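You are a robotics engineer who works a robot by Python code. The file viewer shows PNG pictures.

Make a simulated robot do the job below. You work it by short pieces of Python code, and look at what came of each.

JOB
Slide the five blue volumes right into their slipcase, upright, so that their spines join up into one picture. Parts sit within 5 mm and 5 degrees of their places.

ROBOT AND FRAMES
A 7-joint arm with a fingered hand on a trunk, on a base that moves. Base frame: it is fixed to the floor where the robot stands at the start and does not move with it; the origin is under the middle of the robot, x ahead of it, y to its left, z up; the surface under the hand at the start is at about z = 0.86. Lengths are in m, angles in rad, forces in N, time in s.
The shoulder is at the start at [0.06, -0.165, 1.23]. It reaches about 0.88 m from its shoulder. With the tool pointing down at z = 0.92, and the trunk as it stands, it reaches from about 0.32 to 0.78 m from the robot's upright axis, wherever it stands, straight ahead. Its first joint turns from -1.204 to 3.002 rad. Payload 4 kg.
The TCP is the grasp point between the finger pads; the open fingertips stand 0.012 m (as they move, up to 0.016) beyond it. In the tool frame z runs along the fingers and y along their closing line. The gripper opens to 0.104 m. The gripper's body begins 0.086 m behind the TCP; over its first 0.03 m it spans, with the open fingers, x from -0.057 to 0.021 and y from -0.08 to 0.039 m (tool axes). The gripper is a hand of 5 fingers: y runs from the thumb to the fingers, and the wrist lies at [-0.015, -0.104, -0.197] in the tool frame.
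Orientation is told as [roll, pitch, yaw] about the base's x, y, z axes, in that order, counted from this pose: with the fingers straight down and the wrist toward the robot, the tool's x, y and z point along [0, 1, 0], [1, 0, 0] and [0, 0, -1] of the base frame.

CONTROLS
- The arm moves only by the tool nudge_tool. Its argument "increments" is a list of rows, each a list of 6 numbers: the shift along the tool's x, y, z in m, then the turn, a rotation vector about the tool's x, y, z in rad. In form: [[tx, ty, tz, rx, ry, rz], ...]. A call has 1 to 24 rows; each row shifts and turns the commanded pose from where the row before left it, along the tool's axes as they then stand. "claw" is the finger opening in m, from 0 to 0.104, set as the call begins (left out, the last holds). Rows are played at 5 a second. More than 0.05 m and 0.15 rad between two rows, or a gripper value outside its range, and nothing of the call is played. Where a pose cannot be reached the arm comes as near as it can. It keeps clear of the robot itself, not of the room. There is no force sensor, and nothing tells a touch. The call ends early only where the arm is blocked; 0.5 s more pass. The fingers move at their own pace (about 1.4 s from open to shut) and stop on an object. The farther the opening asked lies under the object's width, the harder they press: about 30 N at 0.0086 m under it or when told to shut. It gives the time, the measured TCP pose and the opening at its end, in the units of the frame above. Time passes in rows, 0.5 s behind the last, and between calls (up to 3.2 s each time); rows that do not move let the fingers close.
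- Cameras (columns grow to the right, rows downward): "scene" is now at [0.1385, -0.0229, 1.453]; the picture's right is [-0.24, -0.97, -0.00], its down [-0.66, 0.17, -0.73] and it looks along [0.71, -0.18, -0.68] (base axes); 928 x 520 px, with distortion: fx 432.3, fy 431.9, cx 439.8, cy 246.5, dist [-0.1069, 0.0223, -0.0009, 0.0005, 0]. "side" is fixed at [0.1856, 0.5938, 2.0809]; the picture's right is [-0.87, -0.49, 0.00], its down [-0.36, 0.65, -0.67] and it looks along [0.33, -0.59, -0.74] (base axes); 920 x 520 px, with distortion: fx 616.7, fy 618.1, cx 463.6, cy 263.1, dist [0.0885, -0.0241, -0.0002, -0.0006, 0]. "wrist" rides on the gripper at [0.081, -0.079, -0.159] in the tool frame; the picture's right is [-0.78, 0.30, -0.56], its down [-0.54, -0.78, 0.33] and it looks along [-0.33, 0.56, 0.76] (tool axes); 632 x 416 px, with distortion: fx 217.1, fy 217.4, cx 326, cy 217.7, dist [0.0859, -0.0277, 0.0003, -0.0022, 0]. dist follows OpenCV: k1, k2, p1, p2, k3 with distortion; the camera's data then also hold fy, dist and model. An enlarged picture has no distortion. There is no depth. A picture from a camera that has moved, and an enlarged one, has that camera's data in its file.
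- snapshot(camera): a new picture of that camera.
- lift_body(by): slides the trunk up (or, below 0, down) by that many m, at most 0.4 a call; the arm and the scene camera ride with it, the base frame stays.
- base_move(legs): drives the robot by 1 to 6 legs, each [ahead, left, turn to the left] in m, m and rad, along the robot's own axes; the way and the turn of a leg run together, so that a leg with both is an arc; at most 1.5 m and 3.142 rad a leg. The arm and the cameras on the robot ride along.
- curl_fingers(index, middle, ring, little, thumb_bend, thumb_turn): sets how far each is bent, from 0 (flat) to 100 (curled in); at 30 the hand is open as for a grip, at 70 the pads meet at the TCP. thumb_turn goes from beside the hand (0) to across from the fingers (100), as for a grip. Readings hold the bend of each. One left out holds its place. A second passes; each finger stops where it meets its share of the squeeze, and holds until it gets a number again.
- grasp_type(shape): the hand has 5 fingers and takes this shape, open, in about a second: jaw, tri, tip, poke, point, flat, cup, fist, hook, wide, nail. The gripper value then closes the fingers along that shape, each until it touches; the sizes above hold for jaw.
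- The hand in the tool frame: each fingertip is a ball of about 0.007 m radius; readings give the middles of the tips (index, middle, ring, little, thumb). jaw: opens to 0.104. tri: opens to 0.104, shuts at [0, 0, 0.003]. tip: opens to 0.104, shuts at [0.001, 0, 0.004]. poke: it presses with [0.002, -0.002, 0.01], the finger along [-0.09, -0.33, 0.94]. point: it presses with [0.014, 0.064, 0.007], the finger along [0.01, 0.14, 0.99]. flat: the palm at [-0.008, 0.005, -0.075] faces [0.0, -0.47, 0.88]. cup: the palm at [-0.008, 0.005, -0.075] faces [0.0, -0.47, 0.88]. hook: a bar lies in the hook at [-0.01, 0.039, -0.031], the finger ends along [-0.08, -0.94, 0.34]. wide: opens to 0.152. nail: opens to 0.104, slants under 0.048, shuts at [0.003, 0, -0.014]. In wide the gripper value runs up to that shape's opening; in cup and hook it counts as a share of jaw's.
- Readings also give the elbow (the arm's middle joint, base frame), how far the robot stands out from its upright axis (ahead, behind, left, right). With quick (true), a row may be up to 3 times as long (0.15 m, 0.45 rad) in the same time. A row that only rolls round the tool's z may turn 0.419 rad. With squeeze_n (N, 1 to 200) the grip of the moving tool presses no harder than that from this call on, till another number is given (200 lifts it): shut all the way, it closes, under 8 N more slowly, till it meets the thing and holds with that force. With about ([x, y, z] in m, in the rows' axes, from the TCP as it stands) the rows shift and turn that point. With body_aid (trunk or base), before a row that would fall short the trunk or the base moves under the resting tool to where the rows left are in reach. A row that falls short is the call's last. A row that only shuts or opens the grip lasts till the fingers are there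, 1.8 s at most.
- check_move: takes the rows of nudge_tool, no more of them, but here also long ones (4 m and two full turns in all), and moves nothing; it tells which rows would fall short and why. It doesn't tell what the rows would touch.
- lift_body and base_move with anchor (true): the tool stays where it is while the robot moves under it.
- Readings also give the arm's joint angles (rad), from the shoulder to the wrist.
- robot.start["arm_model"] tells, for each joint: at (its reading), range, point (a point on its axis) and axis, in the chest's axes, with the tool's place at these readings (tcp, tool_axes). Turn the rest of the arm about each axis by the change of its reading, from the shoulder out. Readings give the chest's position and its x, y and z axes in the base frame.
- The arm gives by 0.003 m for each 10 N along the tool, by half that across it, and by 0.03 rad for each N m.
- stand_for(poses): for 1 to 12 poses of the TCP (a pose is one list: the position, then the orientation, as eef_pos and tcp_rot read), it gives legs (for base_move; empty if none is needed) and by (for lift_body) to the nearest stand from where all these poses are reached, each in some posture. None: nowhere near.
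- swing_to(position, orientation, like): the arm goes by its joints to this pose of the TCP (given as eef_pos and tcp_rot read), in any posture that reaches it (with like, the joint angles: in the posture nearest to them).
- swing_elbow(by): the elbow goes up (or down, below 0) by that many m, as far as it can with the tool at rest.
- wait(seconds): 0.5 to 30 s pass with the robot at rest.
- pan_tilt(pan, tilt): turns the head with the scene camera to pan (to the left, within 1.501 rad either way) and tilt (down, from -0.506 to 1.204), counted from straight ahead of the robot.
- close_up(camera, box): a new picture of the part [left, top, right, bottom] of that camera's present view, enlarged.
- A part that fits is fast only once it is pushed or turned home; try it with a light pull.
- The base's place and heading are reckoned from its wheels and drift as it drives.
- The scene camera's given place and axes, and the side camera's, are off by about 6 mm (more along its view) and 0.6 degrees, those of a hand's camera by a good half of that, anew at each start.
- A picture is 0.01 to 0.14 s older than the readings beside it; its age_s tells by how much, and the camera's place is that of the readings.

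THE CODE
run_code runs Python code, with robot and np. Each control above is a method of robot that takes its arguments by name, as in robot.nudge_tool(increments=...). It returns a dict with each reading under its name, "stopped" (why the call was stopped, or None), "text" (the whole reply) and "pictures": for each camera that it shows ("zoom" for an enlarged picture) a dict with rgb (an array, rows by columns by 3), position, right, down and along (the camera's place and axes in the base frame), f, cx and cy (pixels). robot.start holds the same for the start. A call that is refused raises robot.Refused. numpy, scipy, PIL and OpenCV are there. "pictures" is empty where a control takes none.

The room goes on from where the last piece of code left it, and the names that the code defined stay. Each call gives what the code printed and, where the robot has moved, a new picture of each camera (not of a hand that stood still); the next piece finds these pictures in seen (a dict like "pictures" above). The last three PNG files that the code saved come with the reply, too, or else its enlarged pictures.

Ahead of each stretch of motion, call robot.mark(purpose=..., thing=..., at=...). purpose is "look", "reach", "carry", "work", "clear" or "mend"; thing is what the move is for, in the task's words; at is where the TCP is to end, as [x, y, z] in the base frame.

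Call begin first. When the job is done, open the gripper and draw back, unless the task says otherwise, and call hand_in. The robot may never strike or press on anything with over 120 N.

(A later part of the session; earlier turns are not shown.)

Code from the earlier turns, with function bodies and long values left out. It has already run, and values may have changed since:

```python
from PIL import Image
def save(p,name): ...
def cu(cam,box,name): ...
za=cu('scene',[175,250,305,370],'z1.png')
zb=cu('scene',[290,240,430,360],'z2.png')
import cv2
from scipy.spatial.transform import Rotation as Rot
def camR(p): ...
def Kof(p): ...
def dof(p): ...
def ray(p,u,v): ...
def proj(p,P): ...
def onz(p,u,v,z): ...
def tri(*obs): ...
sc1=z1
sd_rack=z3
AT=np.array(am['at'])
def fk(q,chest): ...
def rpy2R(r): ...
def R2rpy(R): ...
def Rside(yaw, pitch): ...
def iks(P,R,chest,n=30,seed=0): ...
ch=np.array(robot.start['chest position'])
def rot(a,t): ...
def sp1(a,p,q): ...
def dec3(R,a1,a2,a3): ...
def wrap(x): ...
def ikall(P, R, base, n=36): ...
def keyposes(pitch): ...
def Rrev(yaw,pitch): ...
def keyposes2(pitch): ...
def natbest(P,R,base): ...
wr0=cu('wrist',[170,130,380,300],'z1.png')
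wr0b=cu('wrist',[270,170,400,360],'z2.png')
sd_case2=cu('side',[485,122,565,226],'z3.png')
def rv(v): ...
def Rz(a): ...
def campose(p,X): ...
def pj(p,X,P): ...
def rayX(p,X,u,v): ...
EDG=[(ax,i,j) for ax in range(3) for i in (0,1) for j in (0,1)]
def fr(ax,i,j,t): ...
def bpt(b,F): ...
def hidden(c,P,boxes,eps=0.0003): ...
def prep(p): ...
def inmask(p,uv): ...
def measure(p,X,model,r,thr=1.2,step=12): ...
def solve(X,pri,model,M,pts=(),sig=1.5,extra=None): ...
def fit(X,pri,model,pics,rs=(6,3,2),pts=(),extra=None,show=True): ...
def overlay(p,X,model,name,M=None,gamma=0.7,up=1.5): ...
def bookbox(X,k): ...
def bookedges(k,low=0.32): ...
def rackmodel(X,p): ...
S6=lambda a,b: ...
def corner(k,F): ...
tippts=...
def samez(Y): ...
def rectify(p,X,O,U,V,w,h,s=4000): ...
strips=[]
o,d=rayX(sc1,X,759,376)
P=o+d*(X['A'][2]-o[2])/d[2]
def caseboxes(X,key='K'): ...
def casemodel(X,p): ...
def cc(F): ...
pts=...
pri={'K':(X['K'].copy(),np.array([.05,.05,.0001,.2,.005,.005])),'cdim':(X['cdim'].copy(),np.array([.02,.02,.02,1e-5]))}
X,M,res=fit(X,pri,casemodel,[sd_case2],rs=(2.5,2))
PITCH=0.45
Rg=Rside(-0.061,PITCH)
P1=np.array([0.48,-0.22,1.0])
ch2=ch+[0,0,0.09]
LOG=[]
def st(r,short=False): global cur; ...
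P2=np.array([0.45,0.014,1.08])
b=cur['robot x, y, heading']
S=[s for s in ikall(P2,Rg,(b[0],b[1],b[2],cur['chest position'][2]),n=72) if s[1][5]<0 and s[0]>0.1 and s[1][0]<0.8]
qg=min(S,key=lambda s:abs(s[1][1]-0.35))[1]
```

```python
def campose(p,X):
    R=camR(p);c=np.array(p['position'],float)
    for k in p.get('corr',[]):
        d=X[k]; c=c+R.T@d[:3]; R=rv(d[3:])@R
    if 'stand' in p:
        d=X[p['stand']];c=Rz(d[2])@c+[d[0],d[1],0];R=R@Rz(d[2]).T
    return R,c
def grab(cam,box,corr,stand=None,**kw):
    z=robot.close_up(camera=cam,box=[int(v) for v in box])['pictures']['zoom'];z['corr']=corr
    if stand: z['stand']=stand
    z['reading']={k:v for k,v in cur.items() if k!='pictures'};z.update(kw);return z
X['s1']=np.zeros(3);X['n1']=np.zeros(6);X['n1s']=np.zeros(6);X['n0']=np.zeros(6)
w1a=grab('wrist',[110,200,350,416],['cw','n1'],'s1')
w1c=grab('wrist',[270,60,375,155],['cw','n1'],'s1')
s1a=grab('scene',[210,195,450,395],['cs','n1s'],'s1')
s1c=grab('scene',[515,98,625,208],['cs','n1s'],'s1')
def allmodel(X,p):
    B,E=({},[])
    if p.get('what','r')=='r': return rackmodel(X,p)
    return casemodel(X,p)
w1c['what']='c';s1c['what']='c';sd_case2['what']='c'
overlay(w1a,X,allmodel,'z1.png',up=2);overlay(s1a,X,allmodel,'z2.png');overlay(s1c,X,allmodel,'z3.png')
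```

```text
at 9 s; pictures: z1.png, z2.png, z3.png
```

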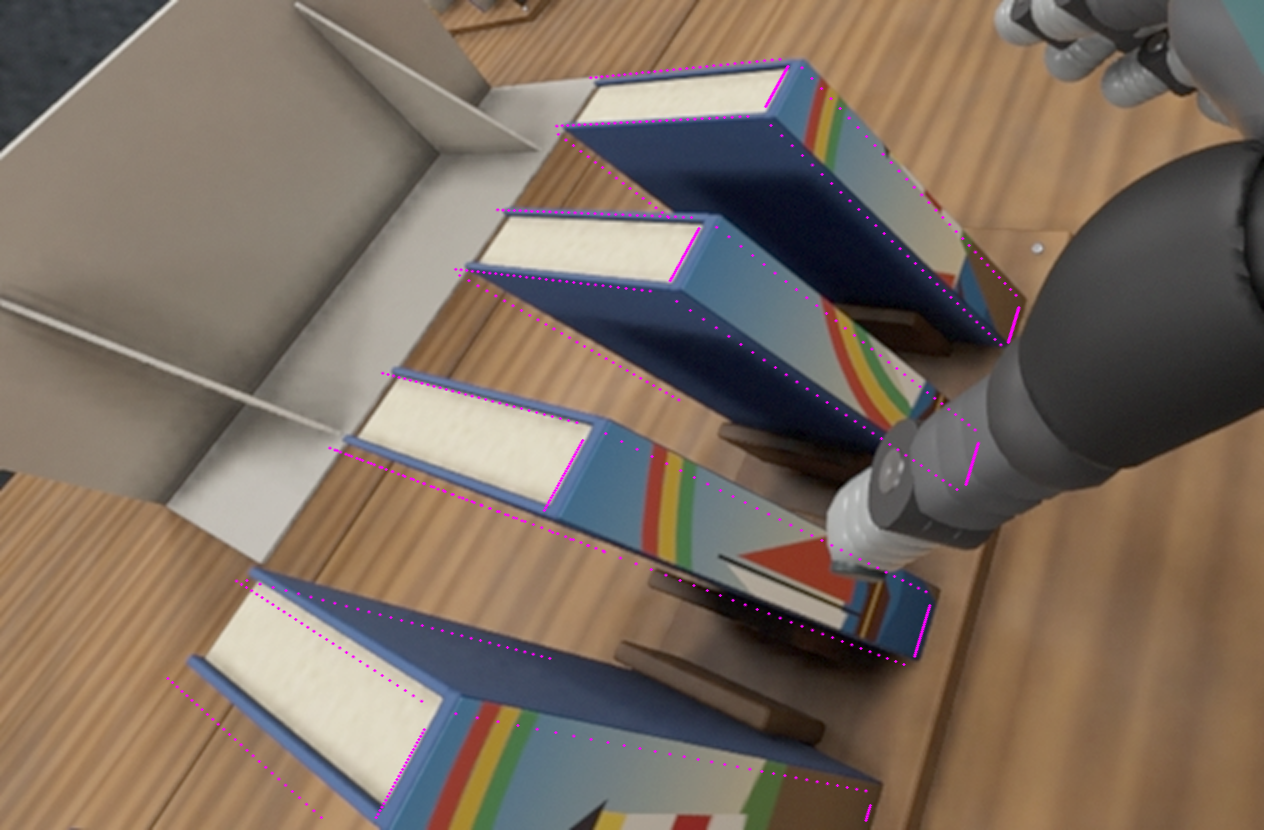

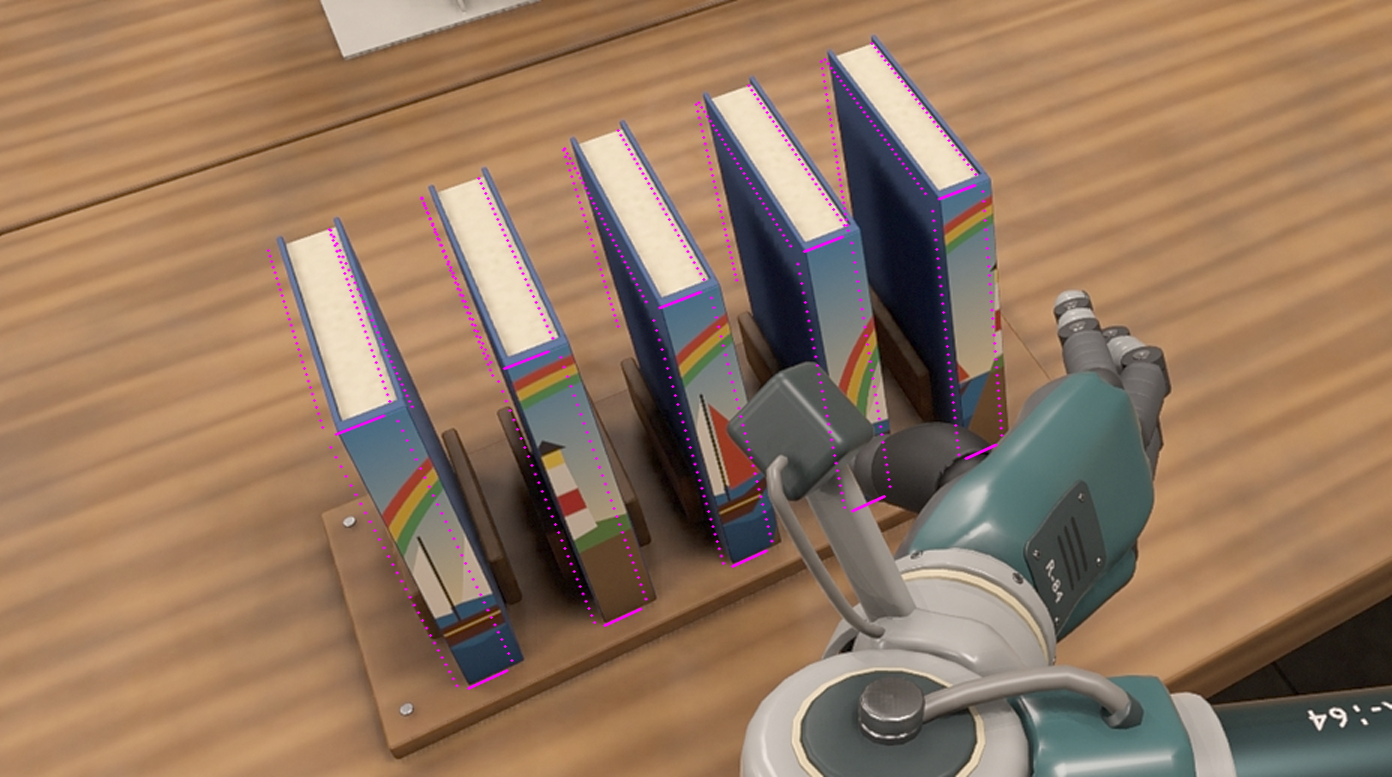

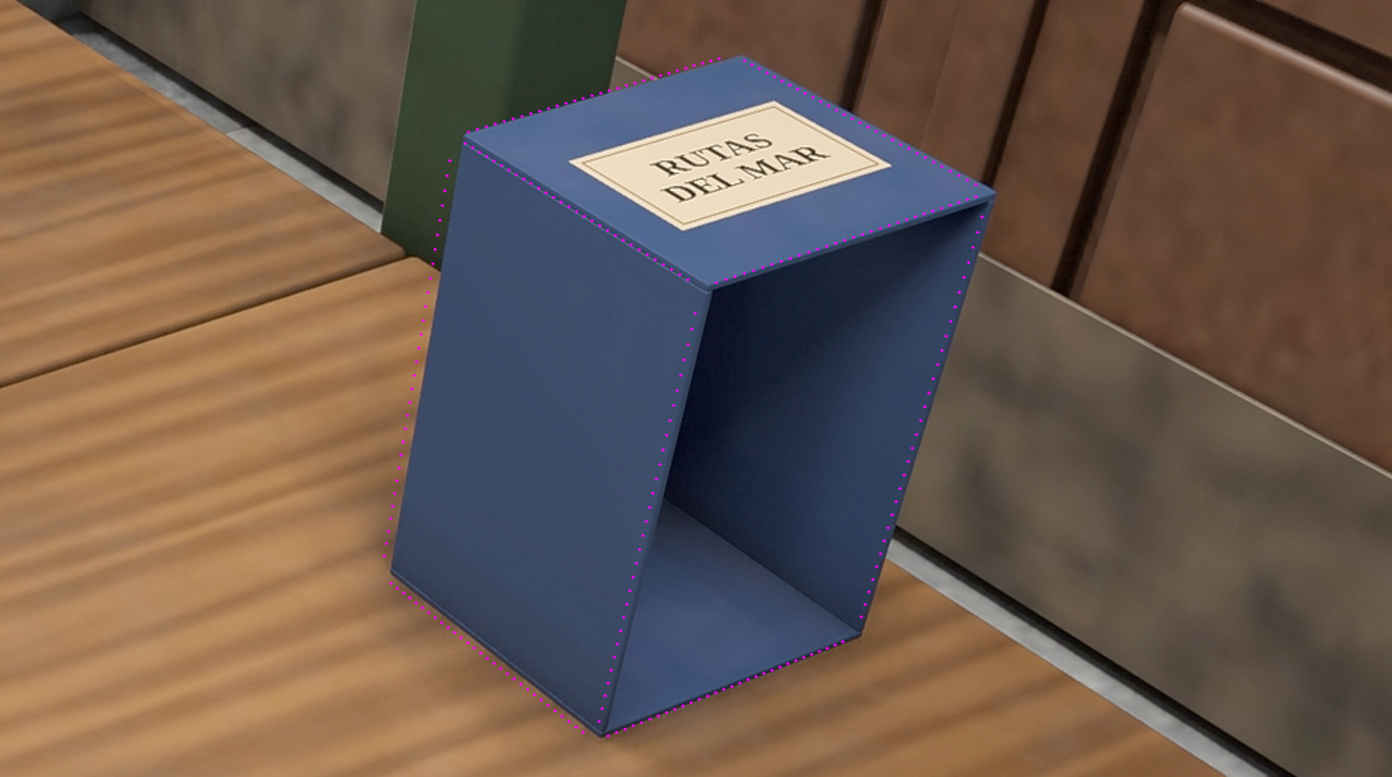

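```python
wr0['corr']=['cw','n0'];wr0b['corr']=['cw','n0']
w1a['masks']=[[(408,255),(440,205),(505,160),(560,80),(632,60),(632,215),(495,280),(440,295),(410,290)]]
s1a['masks']=[[(480,290),(535,235),(590,280),(660,285),(700,240),(928,240),(928,518),(490,518),(540,420),(505,330)]]
def P_(p,fn,uv,up,s=1.5): return (p,fn,(np.array(uv,float)+.5)/up-.5,s)
pts=[P_(w1a,corner(k,F),uv,2) for k,F,uv in [('E',(1,1,1),(563,127)),('E',(0,0,1),(805,60)),('E',(0,0,0),(1026,298)),('D',(1,1,1),(465,266)),('D',(0,0,1),(720,215)),('C',(1,1,1),(342,439)),('C',(0,0,1),(610,420)),('C',(0,1,0),(915,661)),('B',(1,1,1),(187,660)),('B',(0,0,1),(462,694)),('B',(0,0,0),(882,783))]]
pts+=[P_(s1a,corner(k,F),uv,1.5) for k,F,uv in [('A',(1,1,1),(277,239)),('A',(0,0,0),(523,660)),('A',(0,1,1),(339,431)),('E',(1,0,1),(877,36)),('E',(0,0,1),(991,179)),('C',(0,1,0),(735,564))]]
pts+=[P_(s1c,cc(F),uv,1.5) for F,uv in [((1,1,0),(390,574)),((0,1,0),(603,738)),((0,0,0),(862,635)),((0,0,1),(996,192)),((0,1,1),(711,288)),((1,1,1),(465,134)),((1,0,1),(744,56))]]
pts+=[(sd_case2,cc(F),np.array(uv,float),1.) for F,uv in [((1,1,0),(278,415)),((0,1,0),(472,502)),((0,0,0),(588,369)),((0,0,1),(623,104)),((0,1,1),(498,238)),((1,1,1),(288,151)),((1,0,1),(420,24))]]
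PRI={'dim':(np.array([.125,.025,.184]),0.01),'cs':(np.zeros(6),np.array([.005,.005,.008,.008,.008,.008])),'cd':(np.zeros(6),np.array([.005,.005,.008,.008,.008,.008])),'cw':(np.zeros(6),S6(.003,.005)),
 's1':(np.zeros(3),np.array([.004,.004,.005])),'n0':(np.zeros(6),S6(.0005,.002)),'n1':(np.zeros(6),S6(.0005,.002)),'n1s':(np.zeros(6),S6(.0005,.002)),
 'K':(X['K'].copy(),np.array([.05,.05,.02,.2,.0003,.0003])),'cdim':(X['cdim'].copy(),np.array([.02,.02,.02,1e-5]))}
PRI['K'][0][4:]=0
for k in 'ABCDE': PRI[k]=(np.r_[X[k][:4],0,0],np.array([.03,.03,.03,.05,.0005,.0005]))
def ex0(Y): return np.r_[samez(Y),(Y['A'][2]-Y['K'][2]-0.011)/0.0015]
M0=sum([measure(p,X,allmodel,2) for p in [sc1,sd_rack,wr0,za,zb]],[])
X,_,_=solve(X,PRI,allmodel,M0,pts+tippts,extra=ex0)
PICS0=[sc1,sd_rack,wr0,za,zb,sd_case2,w1a,s1a,s1c]
X,M,res=fit(X,PRI,allmodel,PICS0,rs=(3,2),pts=tippts,extra=ex0)
overlay(w1a,X,allmodel,'z1.png',up=2);overlay(w1c,X,allmodel,'z2.png',up=2);overlay(s1c,X,allmodel,'z3.png')
```

```text
n 1535 median px 0.2
  dim [0.1249 0.0252 0.1852] +- [0.0007 0.0001 0.0009]
  cs [-0.0015 -0.0013 -0.0015 -0.006  -0.0031  0.0038] +- [0.0013 0.001  0.0018 0.0014 0.0021 0.002 ]
  cd [-0.0018  0.001  -0.0021  0.003   0.0082  0.0051] +- [0.0023 0.0019 0.0039 0.0014 0.0021 0.0024]
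  cw [ 0.0013 -0.0002  0.002  -0.0008 -0.0031  0.0034] +- [0.0009 0.0009 0.0014 0.0021 0.0025 0.0026]
  s1 [-0.0003  0.0043  0.0004] +- [0.0009 0.0011 0.0019]
  n0 [ 0.0001  0.0002  0.0001  0.0009 -0.0011  0.0003] +- [0.0005 0.0005 0.0005 0.0018 0.0018 0.0018]
  n1 [-0.0001 -0.0002 -0.0001 -0.0011  0.0006  0.0002] +- [0.0005 0.0005 0.0005 0.0018 0.0018 0.0018]
  n1s [-0.0001  0.     -0.0001  0.0007  0.0003  0.    ] +- [0.0005 0.0005 0.0005 0.0009 0.0014 0.0014]
  K [ 0.6492 -0.6544  0.8603 -0.0746 -0.     -0.    ] +- [0.0025 0.0035 0.0025 0.0036 0.0003 0.0003]
  cdim [0.1299 0.1372 0.1922 0.002 ] +- [0.0006 0.0007 0.0008 0.    ]
  A [ 0.5769  0.1998  0.8719 -0.0606 -0.      0.    ] +- [0.0013 0.0009 0.0021 0.0033 0.0005 0.0005]
  B [ 0.573   0.1358  0.872  -0.0595  0.0003  0.0001] +- [0.0012 0.0008 0.0021 0.0029 0.0005 0.0005]
  C [ 0.5695  0.0717  0.8719 -0.0587  0.0001  0.    ] +- [0.0012 0.0008 0.0021 0.0029 0.0005 0.0005]
  D [ 0.5657  0.0076  0.872  -0.0596 -0.     -0.    ] +- [0.0011 0.0009 0.0021 0.003  0.0005 0.0005]
  E [ 0.562  -0.0566  0.8719 -0.0597 -0.0001  0.    ] +- [0.0011 0.0011 0.0021 0.0038 0.0005 0.0005]
at 9 s; pictures: z1.png, z2.png, z3.png
```

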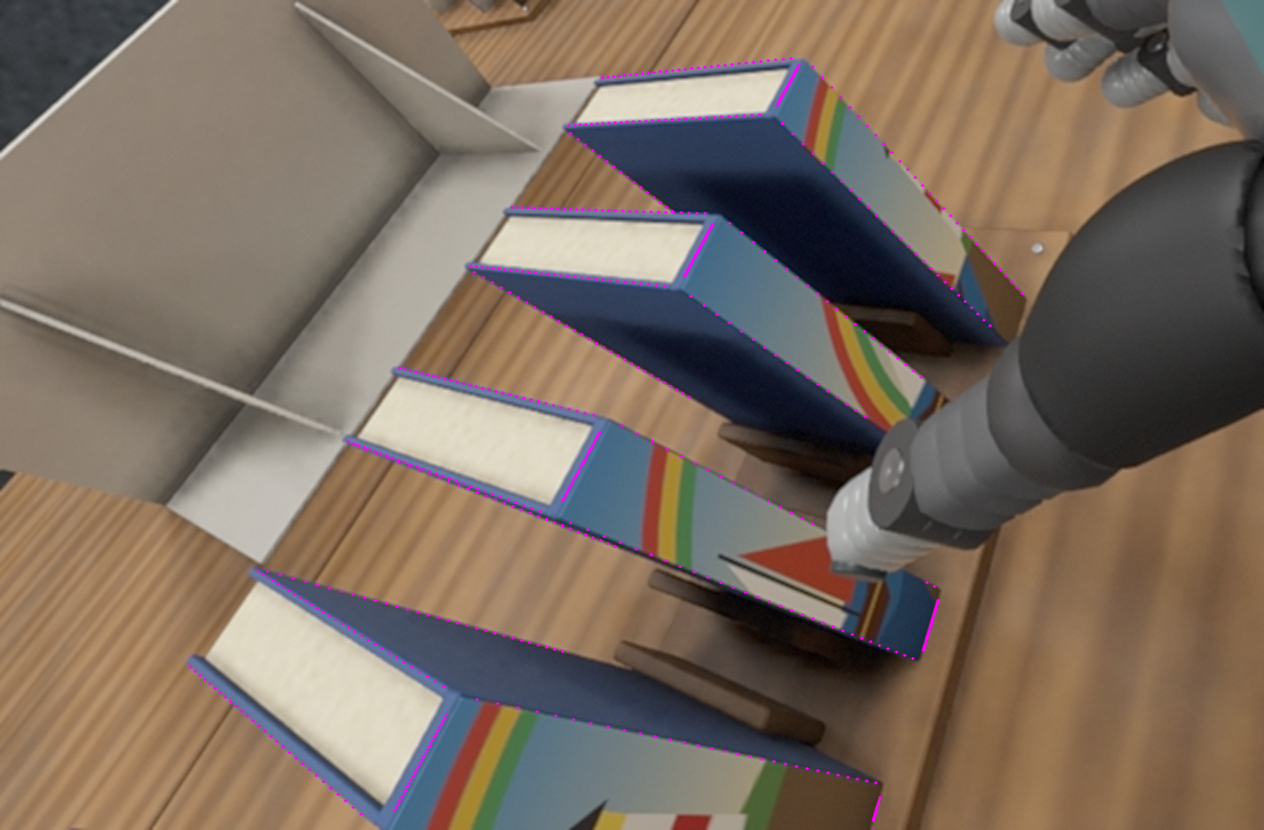

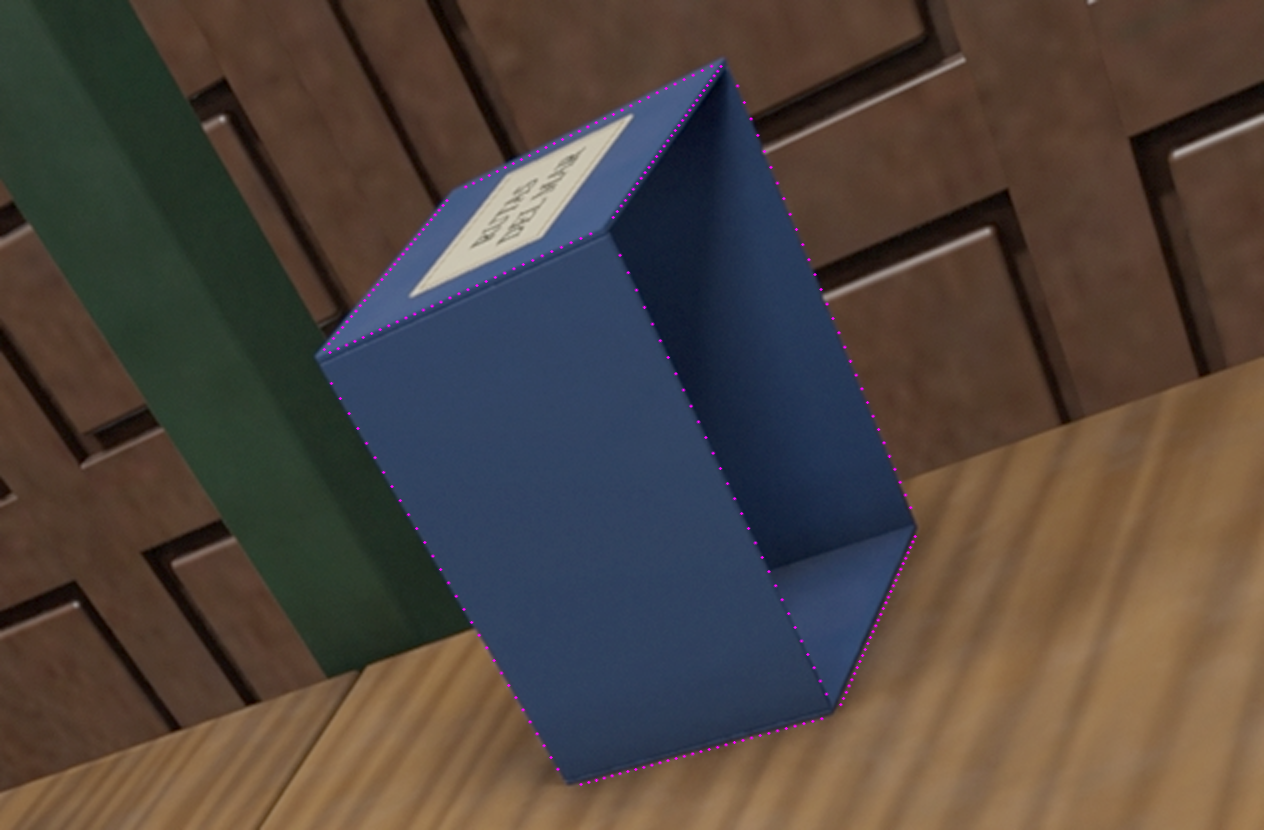

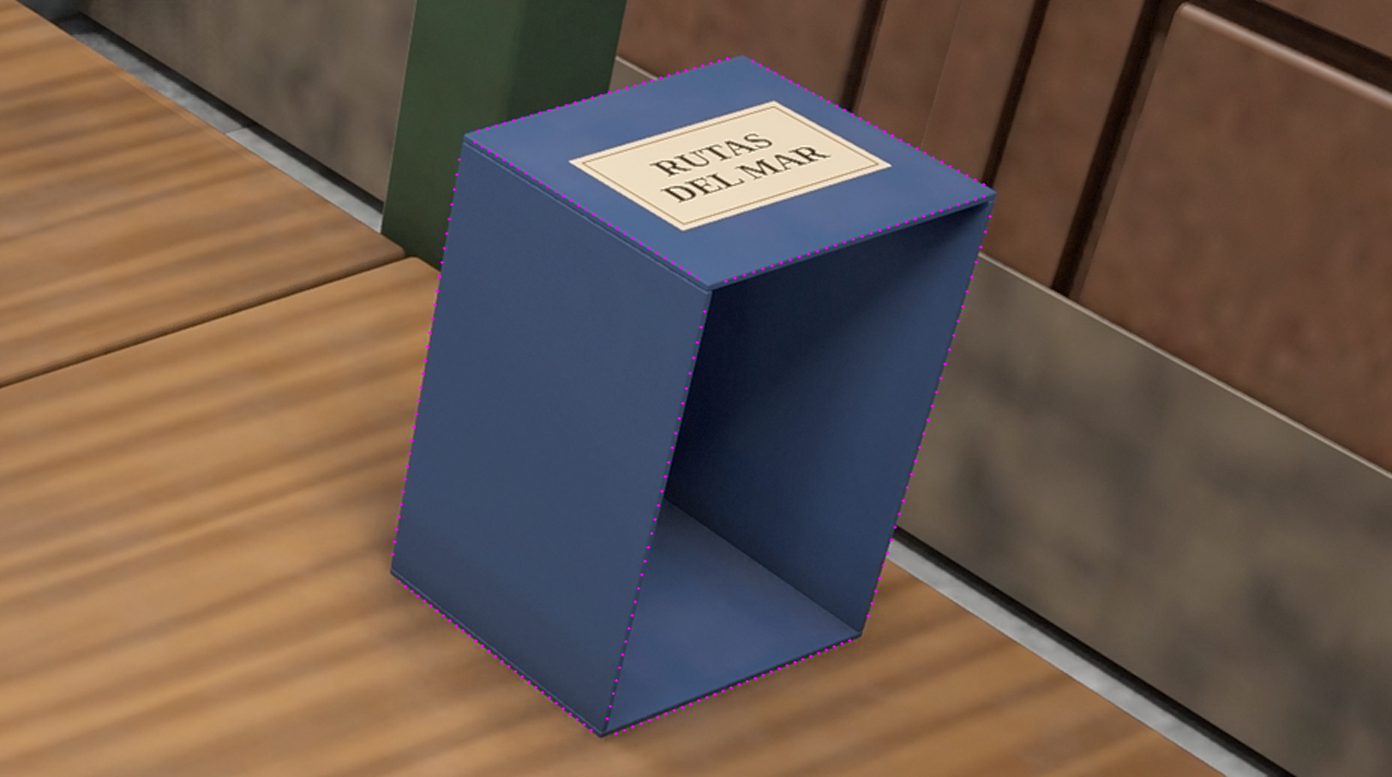

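```python
def pose(r=None):
    r=r or cur; return np.array(r['eef_pos'],float),rpy2R(r['tcp_rot'])
STAND='s1'
def w2r(P,R=None,s=None):
    d=X[s or STAND];Pr=Rz(d[2]).T@(np.array(P)-[d[0],d[1],0])
    return Pr if R is None else (Pr,Rz(d[2]).T@R)
def r2w(P,R,s=None):
    d=X[s or STAND];return Rz(d[2])@P+[d[0],d[1],0],Rz(d[2])@R
def mkrows(wps,start=None):
    # wps: (P,R,step); straight legs, each cut into rows no longer than step
    P,R=start or pose();rows=[]
    for Pn,Rn,step in wps:
        dr=Rot.from_matrix(R.T@Rn).as_rotvec();L=np.linalg.norm(Pn-P)
        n=int(max(1,np.ceil(L/step-1e-6),np.ceil(np.linalg.norm(dr)/0.1)))
        dP=(Pn-P)/n
        for i in range(n):
            rows.append([float(v) for v in np.r_[R.T@dP,dr/n]]);R=R@rv(dr/n)
        P=Pn
    return rows
def go(wps,claw=None,check=True,tail=0,**kw):
    rows=mkrows(wps)+[[0.]*6]*tail
    if check:
        c=robot.check_move(increments=rows)
        if 'short' in c['text'].lower() and 'no row' not in c['text'].lower(): print('CHECK:',c['text'])
    a=dict(increments=rows,**kw)
    if claw is not None: a['claw']=claw
    r=st(robot.nudge_tool(**a));P,R=pose()
    print('   err mm',((P-wps[-1][0])*1e3).round(1),'rad',Rot.from_matrix(R@wps[-1][1].T).as_rotvec().round(4),'rows',len(rows))
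    return r
PITCH=0.6;GA=0.026;GH=0.108
def grasp_pose(k,a):
    b=X[k];return w2r(b[:3]+Rz(b[3])@[a,0,GH],Rside(b[3],PITCH))
Pp,Rp=grasp_pose('D',-0.04);Pg,_=grasp_pose('D',GA)
rows=mkrows([(Pp,Rp,0.03),(Pg,Rp,0.02),(Pg+[-0.14,0,0.03],Rp,0.03)])
print(Pp,Pg,robot.check_move(increments=rows)['text'])
```

```text
[0.526  0.0055 0.98  ] [0.5919 0.0015 0.98  ] every row is in reach
fingertips at the last pose, as now bent (base frame): [[0.453, -0.055, 1.014], [0.444, -0.056, 0.999], [0.431, -0.055, 0.987], [0.407, -0.052, 0.986], [0.456, 0.062, 1.009]]
at 9 s; pictures: scene, wrist, side
```

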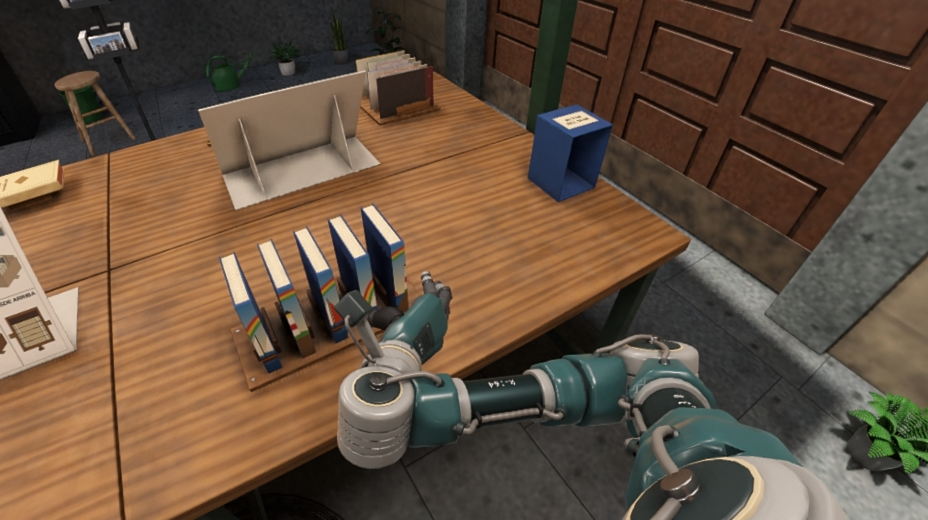

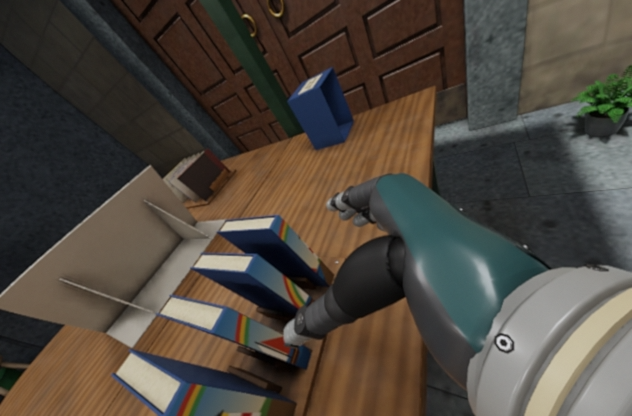

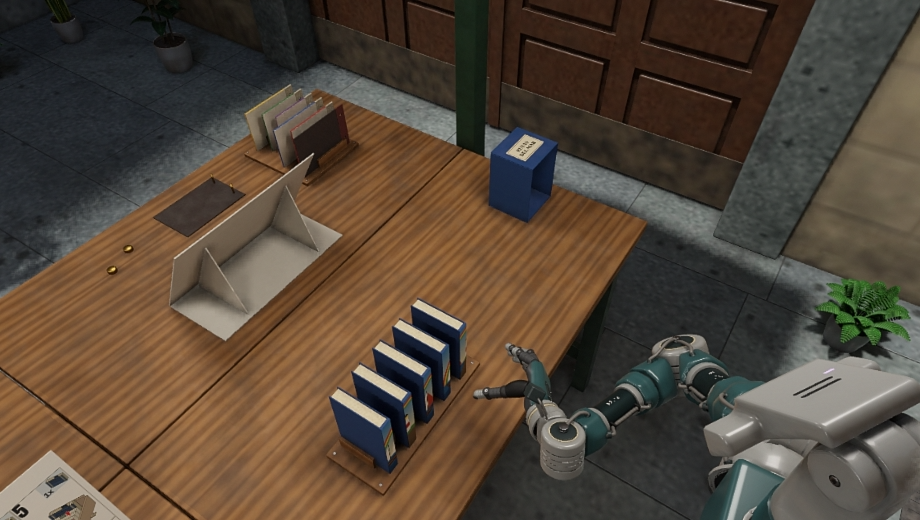

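```python
def go(wps,claw=None,tail=0,**kw):
    rows=mkrows(wps)+[[0.]*6]*tail
    c=robot.check_move(increments=rows)
    if not c['text'].startswith('every row is in reach'): raise RuntimeError(c['text'])
    a=dict(increments=rows,**kw)
    if claw is not None: a['claw']=claw
    r=st(robot.nudge_tool(**a));P,R=pose()
    print('   err mm',((P-wps[-1][0])*1e3).round(1),'rad',Rot.from_matrix(R@wps[-1][1].T).as_rotvec().round(4),'rows',len(rows))
    return r
robot.mark(purpose='reach',thing='first blue volume',at=list(Pg))
go([(Pp,Rp,0.022)],claw=0.044)
print(cur['fingertips'],cur['bend'])
X['n2']=np.zeros(6)
w2a=grab('wrist',[130,150,430,400],['cw','n2'],'s1')
s2a=grab('scene',[290,220,450,350],['cs','n1s'],'s1')
d2a=grab('side',[400,300,550,430],['cd'])
overlay(w2a,X,allmodel,'z1.png',up=2);save(s2a,'z2.png');save(d2a,'z3.png')
```

```text
t 10.8 stopped None pos [0.5237, 0.006, 0.9799] rot [0.97, 0.007, -1.633] gap 0.0443
   q [0.307, 0.536, -0.716, 1.904, -0.497, -1.665, 2.597] elbow [0.126, -0.0947, 1.0428] base [-0.0388, 0.2357, -0.004] chest z 1.3191
   err mm [-2.3  0.5 -0.1] rad [ 0.007   0.0004 -0.0022] rows 6
[[0.0059, 0.029, 0.0035], [-0.0109, 0.0293, 0.0036], [-0.0269, 0.0298, 0.0003], [-0.0432, 0.032, -0.0122], [0.0004, -0.0305, 0.0035]] [53.0, 53.0, 53.0, 53.0, 53.0, 100.0]
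at 11 s; pictures: scene, wrist, side, z1.png, z2.png, z3.png
```

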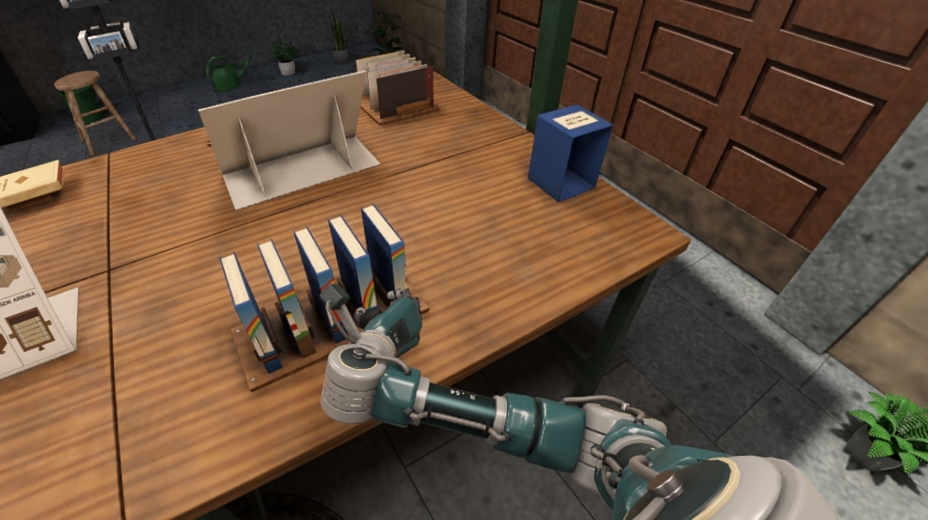

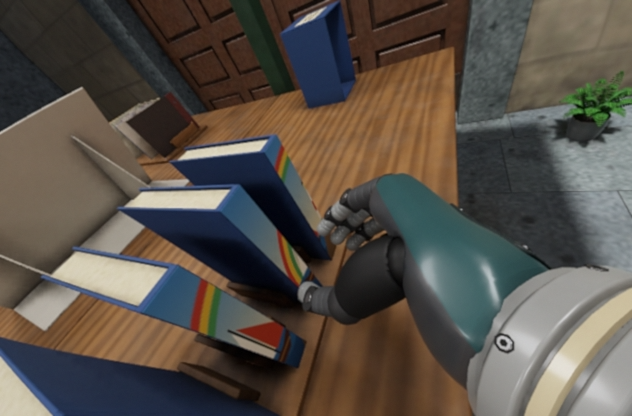

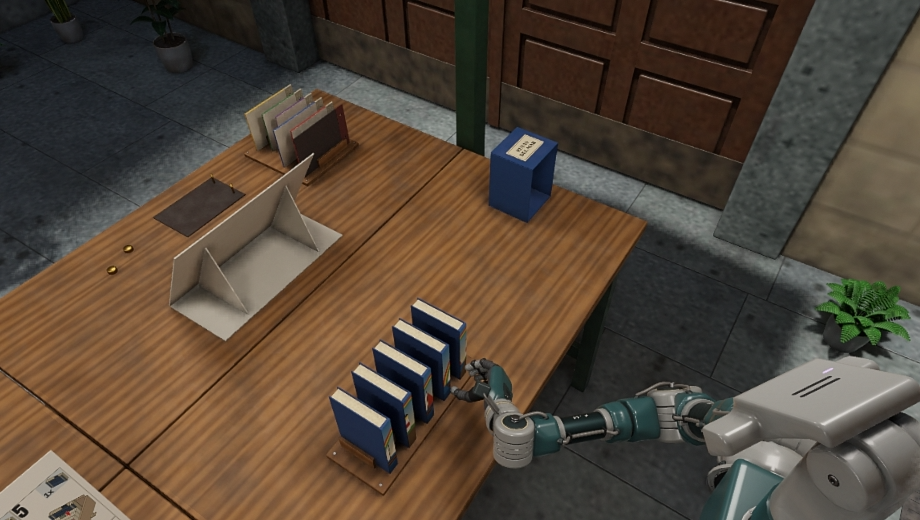

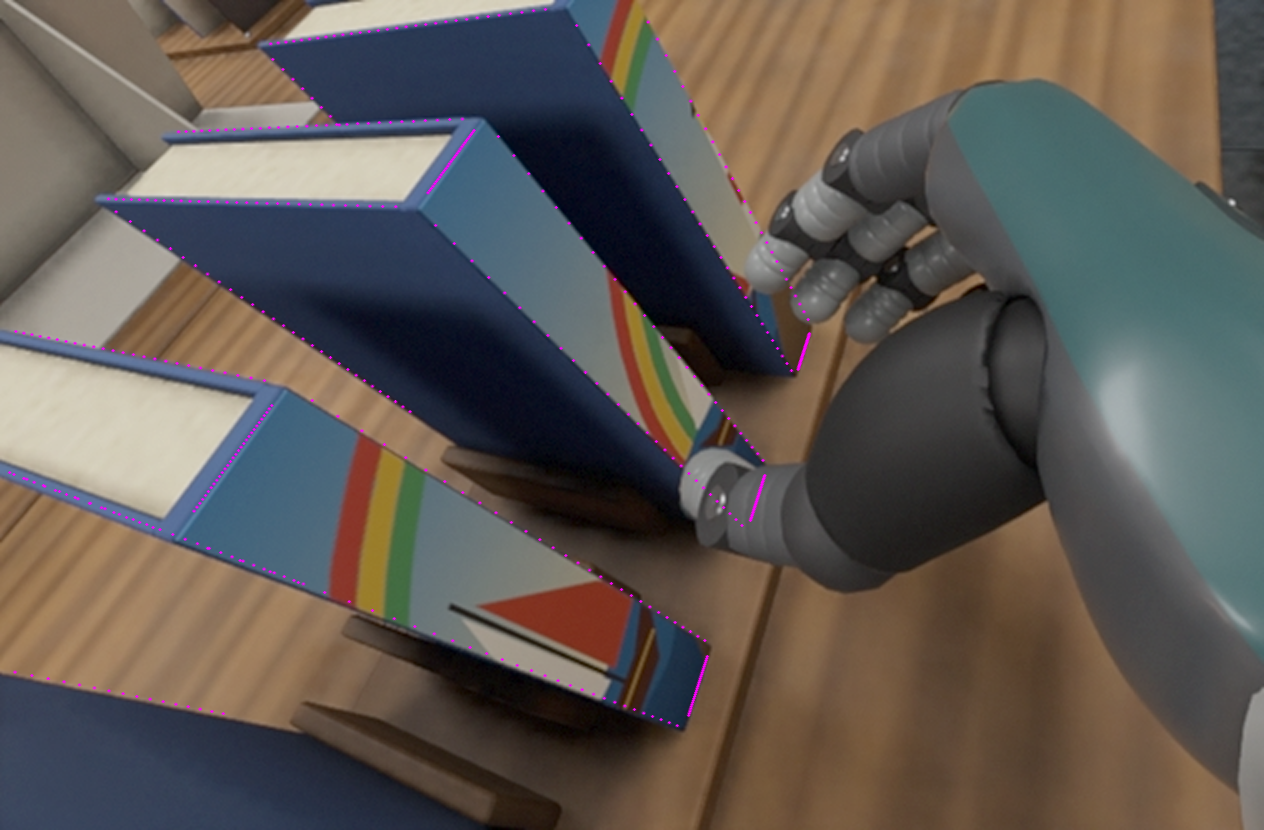

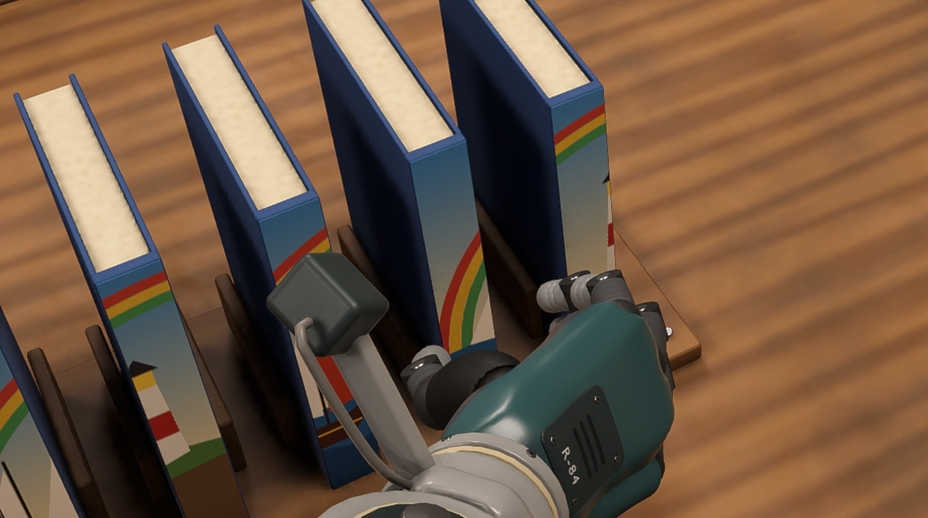

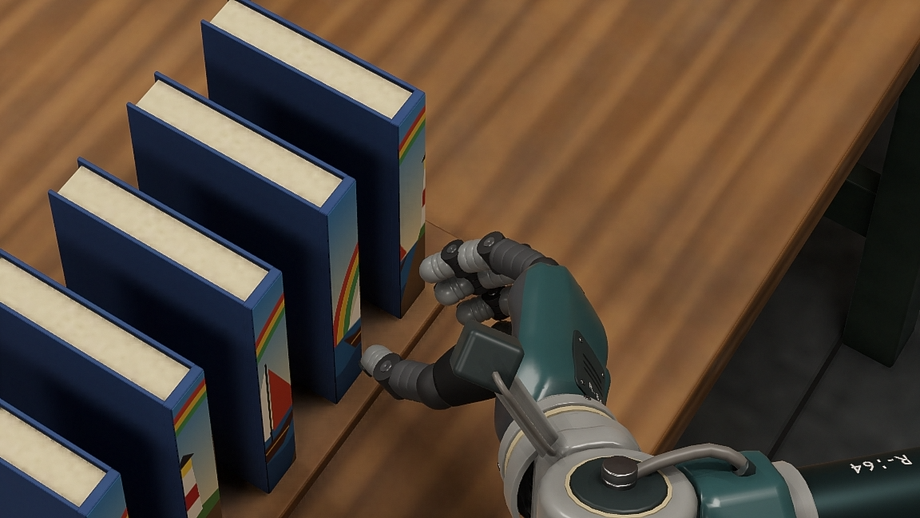

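```python
def triX(*obs):
    A=np.zeros((3,3));b=np.zeros(3);rs=[]
    for p,u,v in obs:
        o,d=rayX(p,X,u,v); M=np.eye(3)-np.outer(d,d); A+=M;b+=M@o; rs.append((o,M))
    P=np.linalg.solve(A,b); return P,[round(float(np.linalg.norm(M@(P-o))),4) for o,M in rs]
Pw,Rw=r2w(*pose(w2a['reading']))
print('reading vs cam',Rw.T@(campose(w2a,dict(X,cw=np.zeros(6)))[1]-Pw))
for n,a,b,c in [('idx tip',(772,265),(432,269),(550,296)),('DIP',(783,215),(452,249),(578,277)),('PIP',(842,157),(490,240),(606,277)),('thumb IP',(717,503),(386,365),(420,364)),('mid tip',(818,296),(447,293),None)]:
    obs=[(w2a,a[0]/2,a[1]/2),(d2a,*b)]+([(s2a,*c)] if c else [])
    P,e=triX(*obs);T=Rw.T@(P-Pw);print(n,T,e,'horiz',T[0]*np.sin(PITCH)+T[2]*np.cos(PITCH))
# outline of thumb and fingers in the plane of their middles
for nm,xt,uvs in [('thumb outer',0.0,[(680,495),(700,540),(740,555),(790,568),(830,590),(880,585)]),('thumb inner',0.0,[(720,448),(760,463),(803,463),(820,410),(860,358),(930,308)]),('index outer',0.007,[(748,262),(775,205),(825,165),(850,130),(900,112),(960,88)])]:
    o=[]
    for u,v in uvs:
        c,d=rayX(w2a,X,u/2,v/2);c=Rw.T@(c-Pw);d=Rw.T@d;o.append((c+d*(xt-c[0])/d[0])[1:])
    print(nm,(np.array(o)*1e3).round(0).tolist())
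```

```text
reading vs cam [ 0.0815 -0.0787 -0.159 ]
idx tip [0.0074 0.0282 0.0014] [0.0012, 0.001, 0.0002] horiz 0.005322794273579045
DIP [ 0.0124  0.0396 -0.0067] [0.0002, 0.0009, 0.0007] horiz 0.0014621402866640352
PIP [ 0.0156  0.044  -0.0334] [0.0003, 0.0003, 0.0001] horiz -0.018715074865239153
thumb IP [ 0.0074 -0.0377 -0.0157] [0.0007, 0.0001, 0.0006] horiz -0.008748403249754622
mid tip [-0.0097  0.0285  0.0018] [0.0012, 0.0012] horiz -0.0040123744185601665
thumb outer [[-31.0, 19.0], [-43.0, -0.0], [-46.0, -19.0], [-48.0, -38.0], [-52.0, -51.0], [-51.0, -63.0]]
thumb inner [[-20.0, 6.0], [-26.0, -15.0], [-28.0, -32.0], [-16.0, -32.0], [-6.0, -41.0], [1.0, -60.0]]
index outer [[36.0, 17.0], [57.0, 14.0], [61.0, -9.0], [71.0, -17.0], [64.0, -40.0], [57.0, -62.0]]
at 11 s; pictures: none, as the robot has not moved
```

```python
s2b=grab('scene',[375,280,435,335],['cs','n1s'],'s1')
d2b=grab('side',[450,345,520,410],['cd'])
w2b=grab('wrist',[305,175,400,260],['cw','n2'],'s1')
def drawtool(p,name,T,up=1.5):
    im=((p['rgb']/255.)**0.6*255).astype(np.uint8);im=cv2.resize(im,None,fx=up,fy=up,interpolation=cv2.INTER_CUBIC)
    Pw,Rw=r2w(*pose(p['reading']))
    for a in (pj(p,X,Pw+np.array(T)@Rw.T)[0]+.5)*up-.5: cv2.circle(im,(int(a[0]),int(a[1])),3,(255,0,0),-1)
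    Image.fromarray(im).save(name)
drawtool(s2b,'z1.png',cur['fingertips']);drawtool(d2b,'z2.png',cur['fingertips']);drawtool(w2b,'z3.png',cur['fingertips'],2)
```

```text
at 11 s; pictures: z1.png, z2.png, z3.png
```

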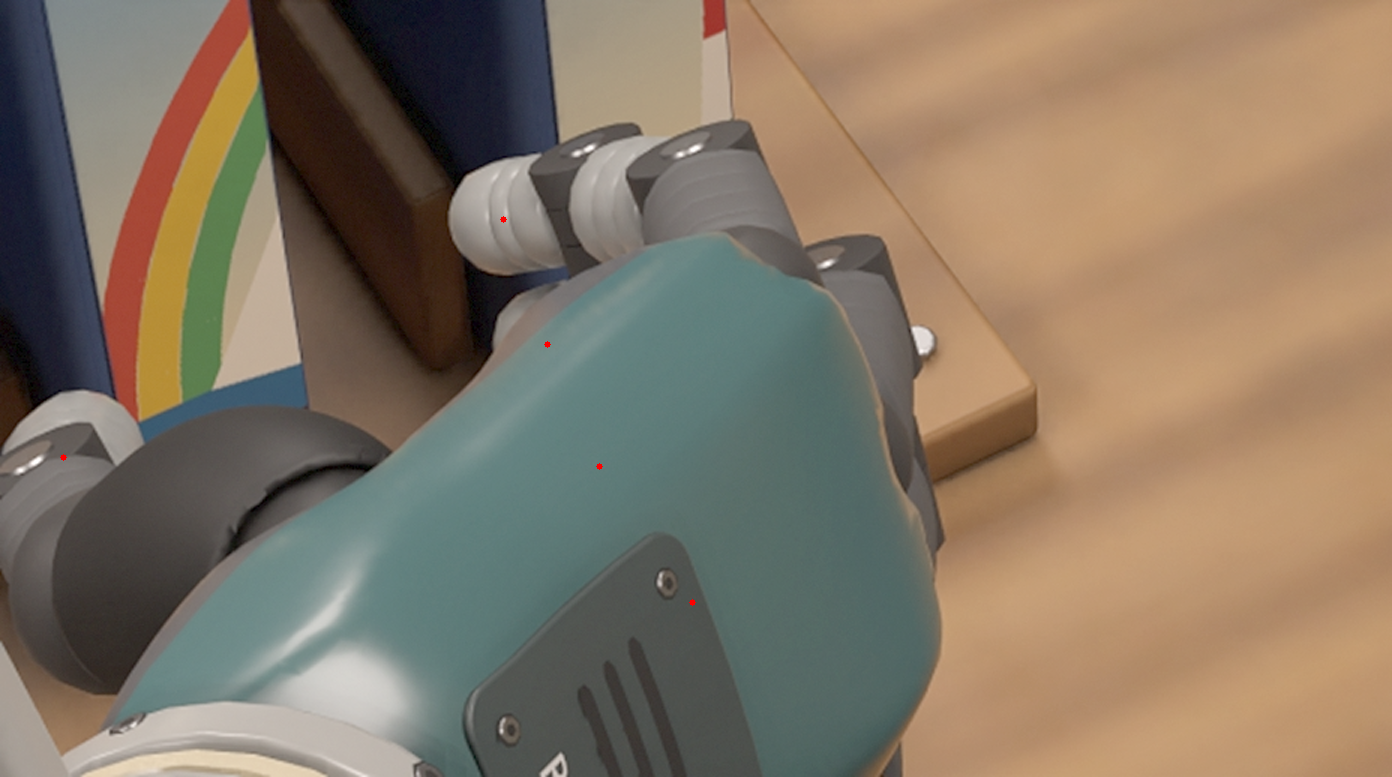

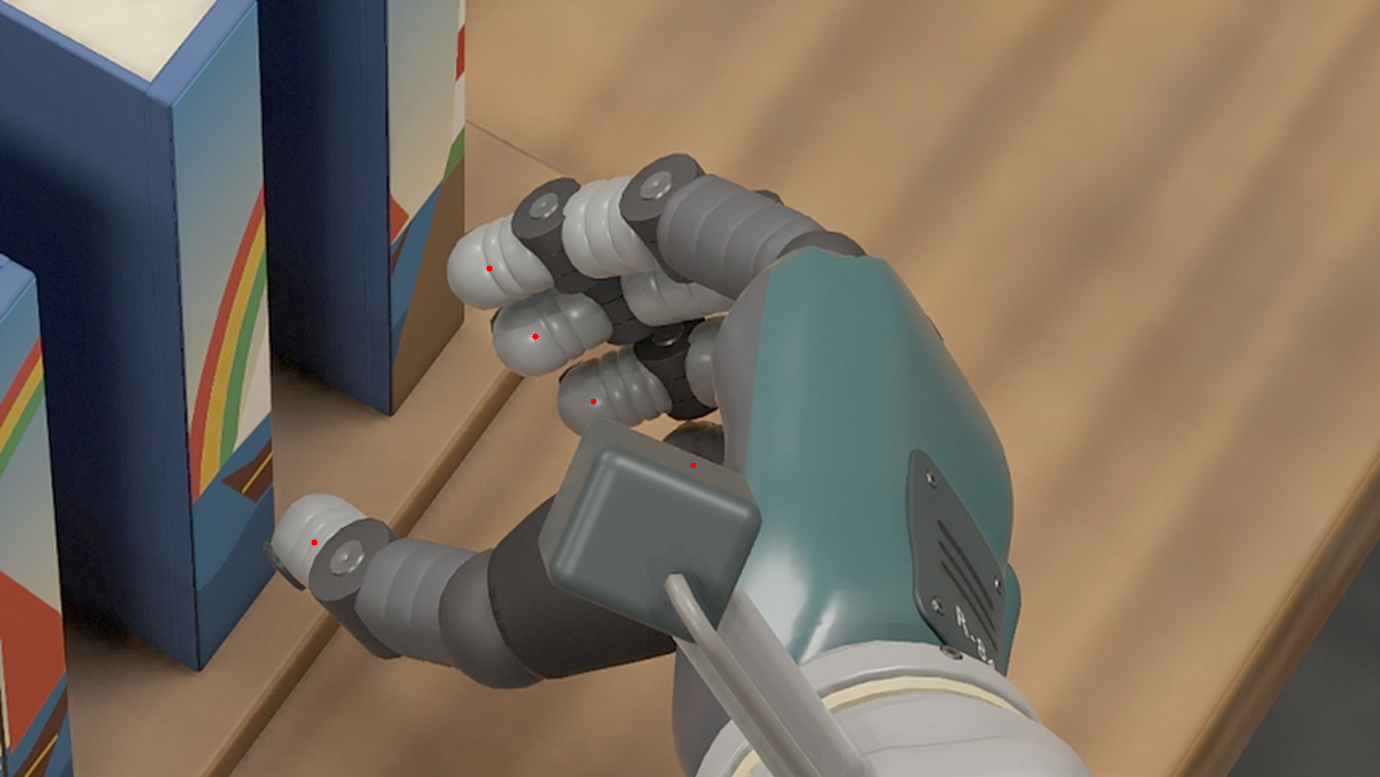

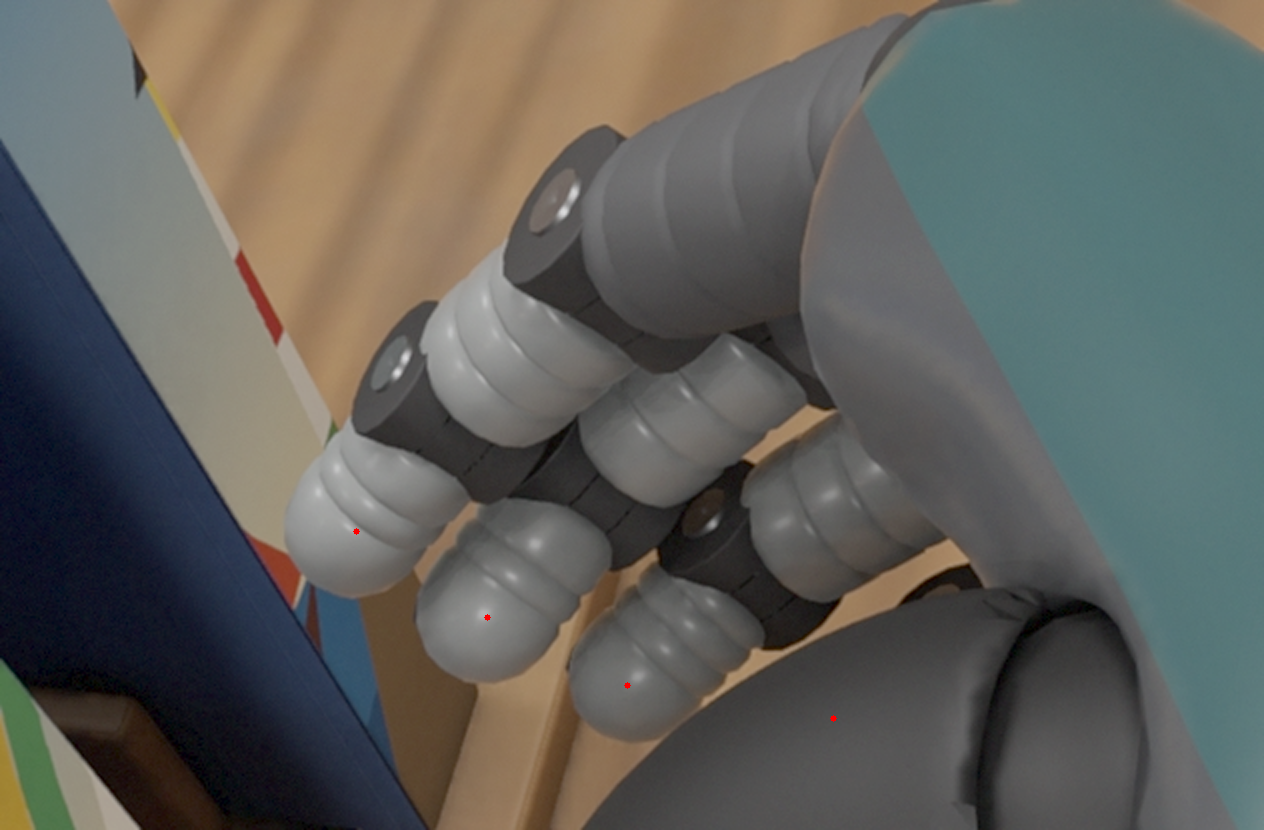

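```python
def tp_(p,u,v,up,xt):
    c,d=rayX(p,X,u/up,v/up);c=Rw.T@(c-Pw);d=Rw.T@d;T=c+d*(xt-c[0])/d[0];return T,round(T[0]*np.sin(PITCH)+T[2]*np.cos(PITCH),4)
for n,obs in [('idx PIP',[(w2b,554/2,202/2),(d2b,656/1.5,186/1.5),(s2b,686/1.5,146/1.5)]),('idx DIP',[(w2b,391/2,363/2),(d2b,544/1.5,206/1.5),(s2b,584/1.5,147/1.5)]),('ring DIP',[(w2b,703/2,513/2),(d2b,665/1.5,335/1.5)])]:
    P,e=triX(*obs);T=Rw.T@(P-Pw);print(n,T,e,T[0]*np.sin(PITCH)+T[2]*np.cos(PITCH))
for xt in (-0.001,-0.003): print('mid PIP',tp_(s2b,826,259,1.5,xt),'outer',tp_(s2b,882,238,1.5,xt))
print('idx PIP outer',tp_(s2b,748,122,1.5,0.014),'idx DIP outer',tp_(s2b,638,125,1.5,0.013))
print('mid DIP low face inner',tp_(w2b,630,560,2,-0.018))
for uv in [(385,657),(440,665),(490,686),(530,687),(600,668)]: print('thumb outer',tp_(d2b,*uv,1.5,-0.002))
for uv in [(0,570),(12,620),(50,675)]: print('thumb outer scene',tp_(s2b,*uv,1.5,-0.000))
```

```text
idx PIP [ 0.0171  0.042  -0.0352] [0.0005, 0.0007, 0.0003] -0.019411655291346558
idx DIP [ 0.0143  0.0376 -0.0095] [0.0006, 0.0007, 0.0003] 0.00022901607116061762
ring DIP [-0.0165  0.0375 -0.019 ] [0.0005, 0.0005] -0.02497478108014112
mid PIP (array([-0.001 ,  0.0526, -0.0402]), np.float64(-0.0337)) outer (array([-0.001 ,  0.0595, -0.0415]), np.float64(-0.0348))
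mid PIP (array([-0.003 ,  0.0546, -0.0341]), np.float64(-0.0299)) outer (array([-0.003 ,  0.0615, -0.0354]), np.float64(-0.0309))
idx PIP outer (array([ 0.014 ,  0.053 , -0.0266]), np.float64(-0.014)) idx DIP outer (array([ 0.013 ,  0.0461, -0.0061]), np.float64(0.0023))
mid DIP low face inner (array([-0.018 ,  0.037 , -0.0076]), np.float64(-0.0164))
thumb outer (array([-0.002 , -0.0497, -0.0277]), np.float64(-0.024))
thumb outer (array([-0.002 , -0.0495, -0.0407]), np.float64(-0.0347))
thumb outer (array([-0.002 , -0.052 , -0.0544]), np.float64(-0.046))
thumb outer (array([-0.002 , -0.051 , -0.0628]), np.float64(-0.0529))
thumb outer (array([-0.002 , -0.0451, -0.0743]), np.float64(-0.0625))
thumb outer scene (array([ 0.    , -0.0465, -0.0254]), np.float64(-0.0209))
thumb outer scene (array([-0.    , -0.05  , -0.0435]), np.float64(-0.0359))
thumb outer scene (array([ 0.    , -0.0518, -0.0658]), np.float64(-0.0543))
at 11 s; pictures: none, as the robot has not moved
```

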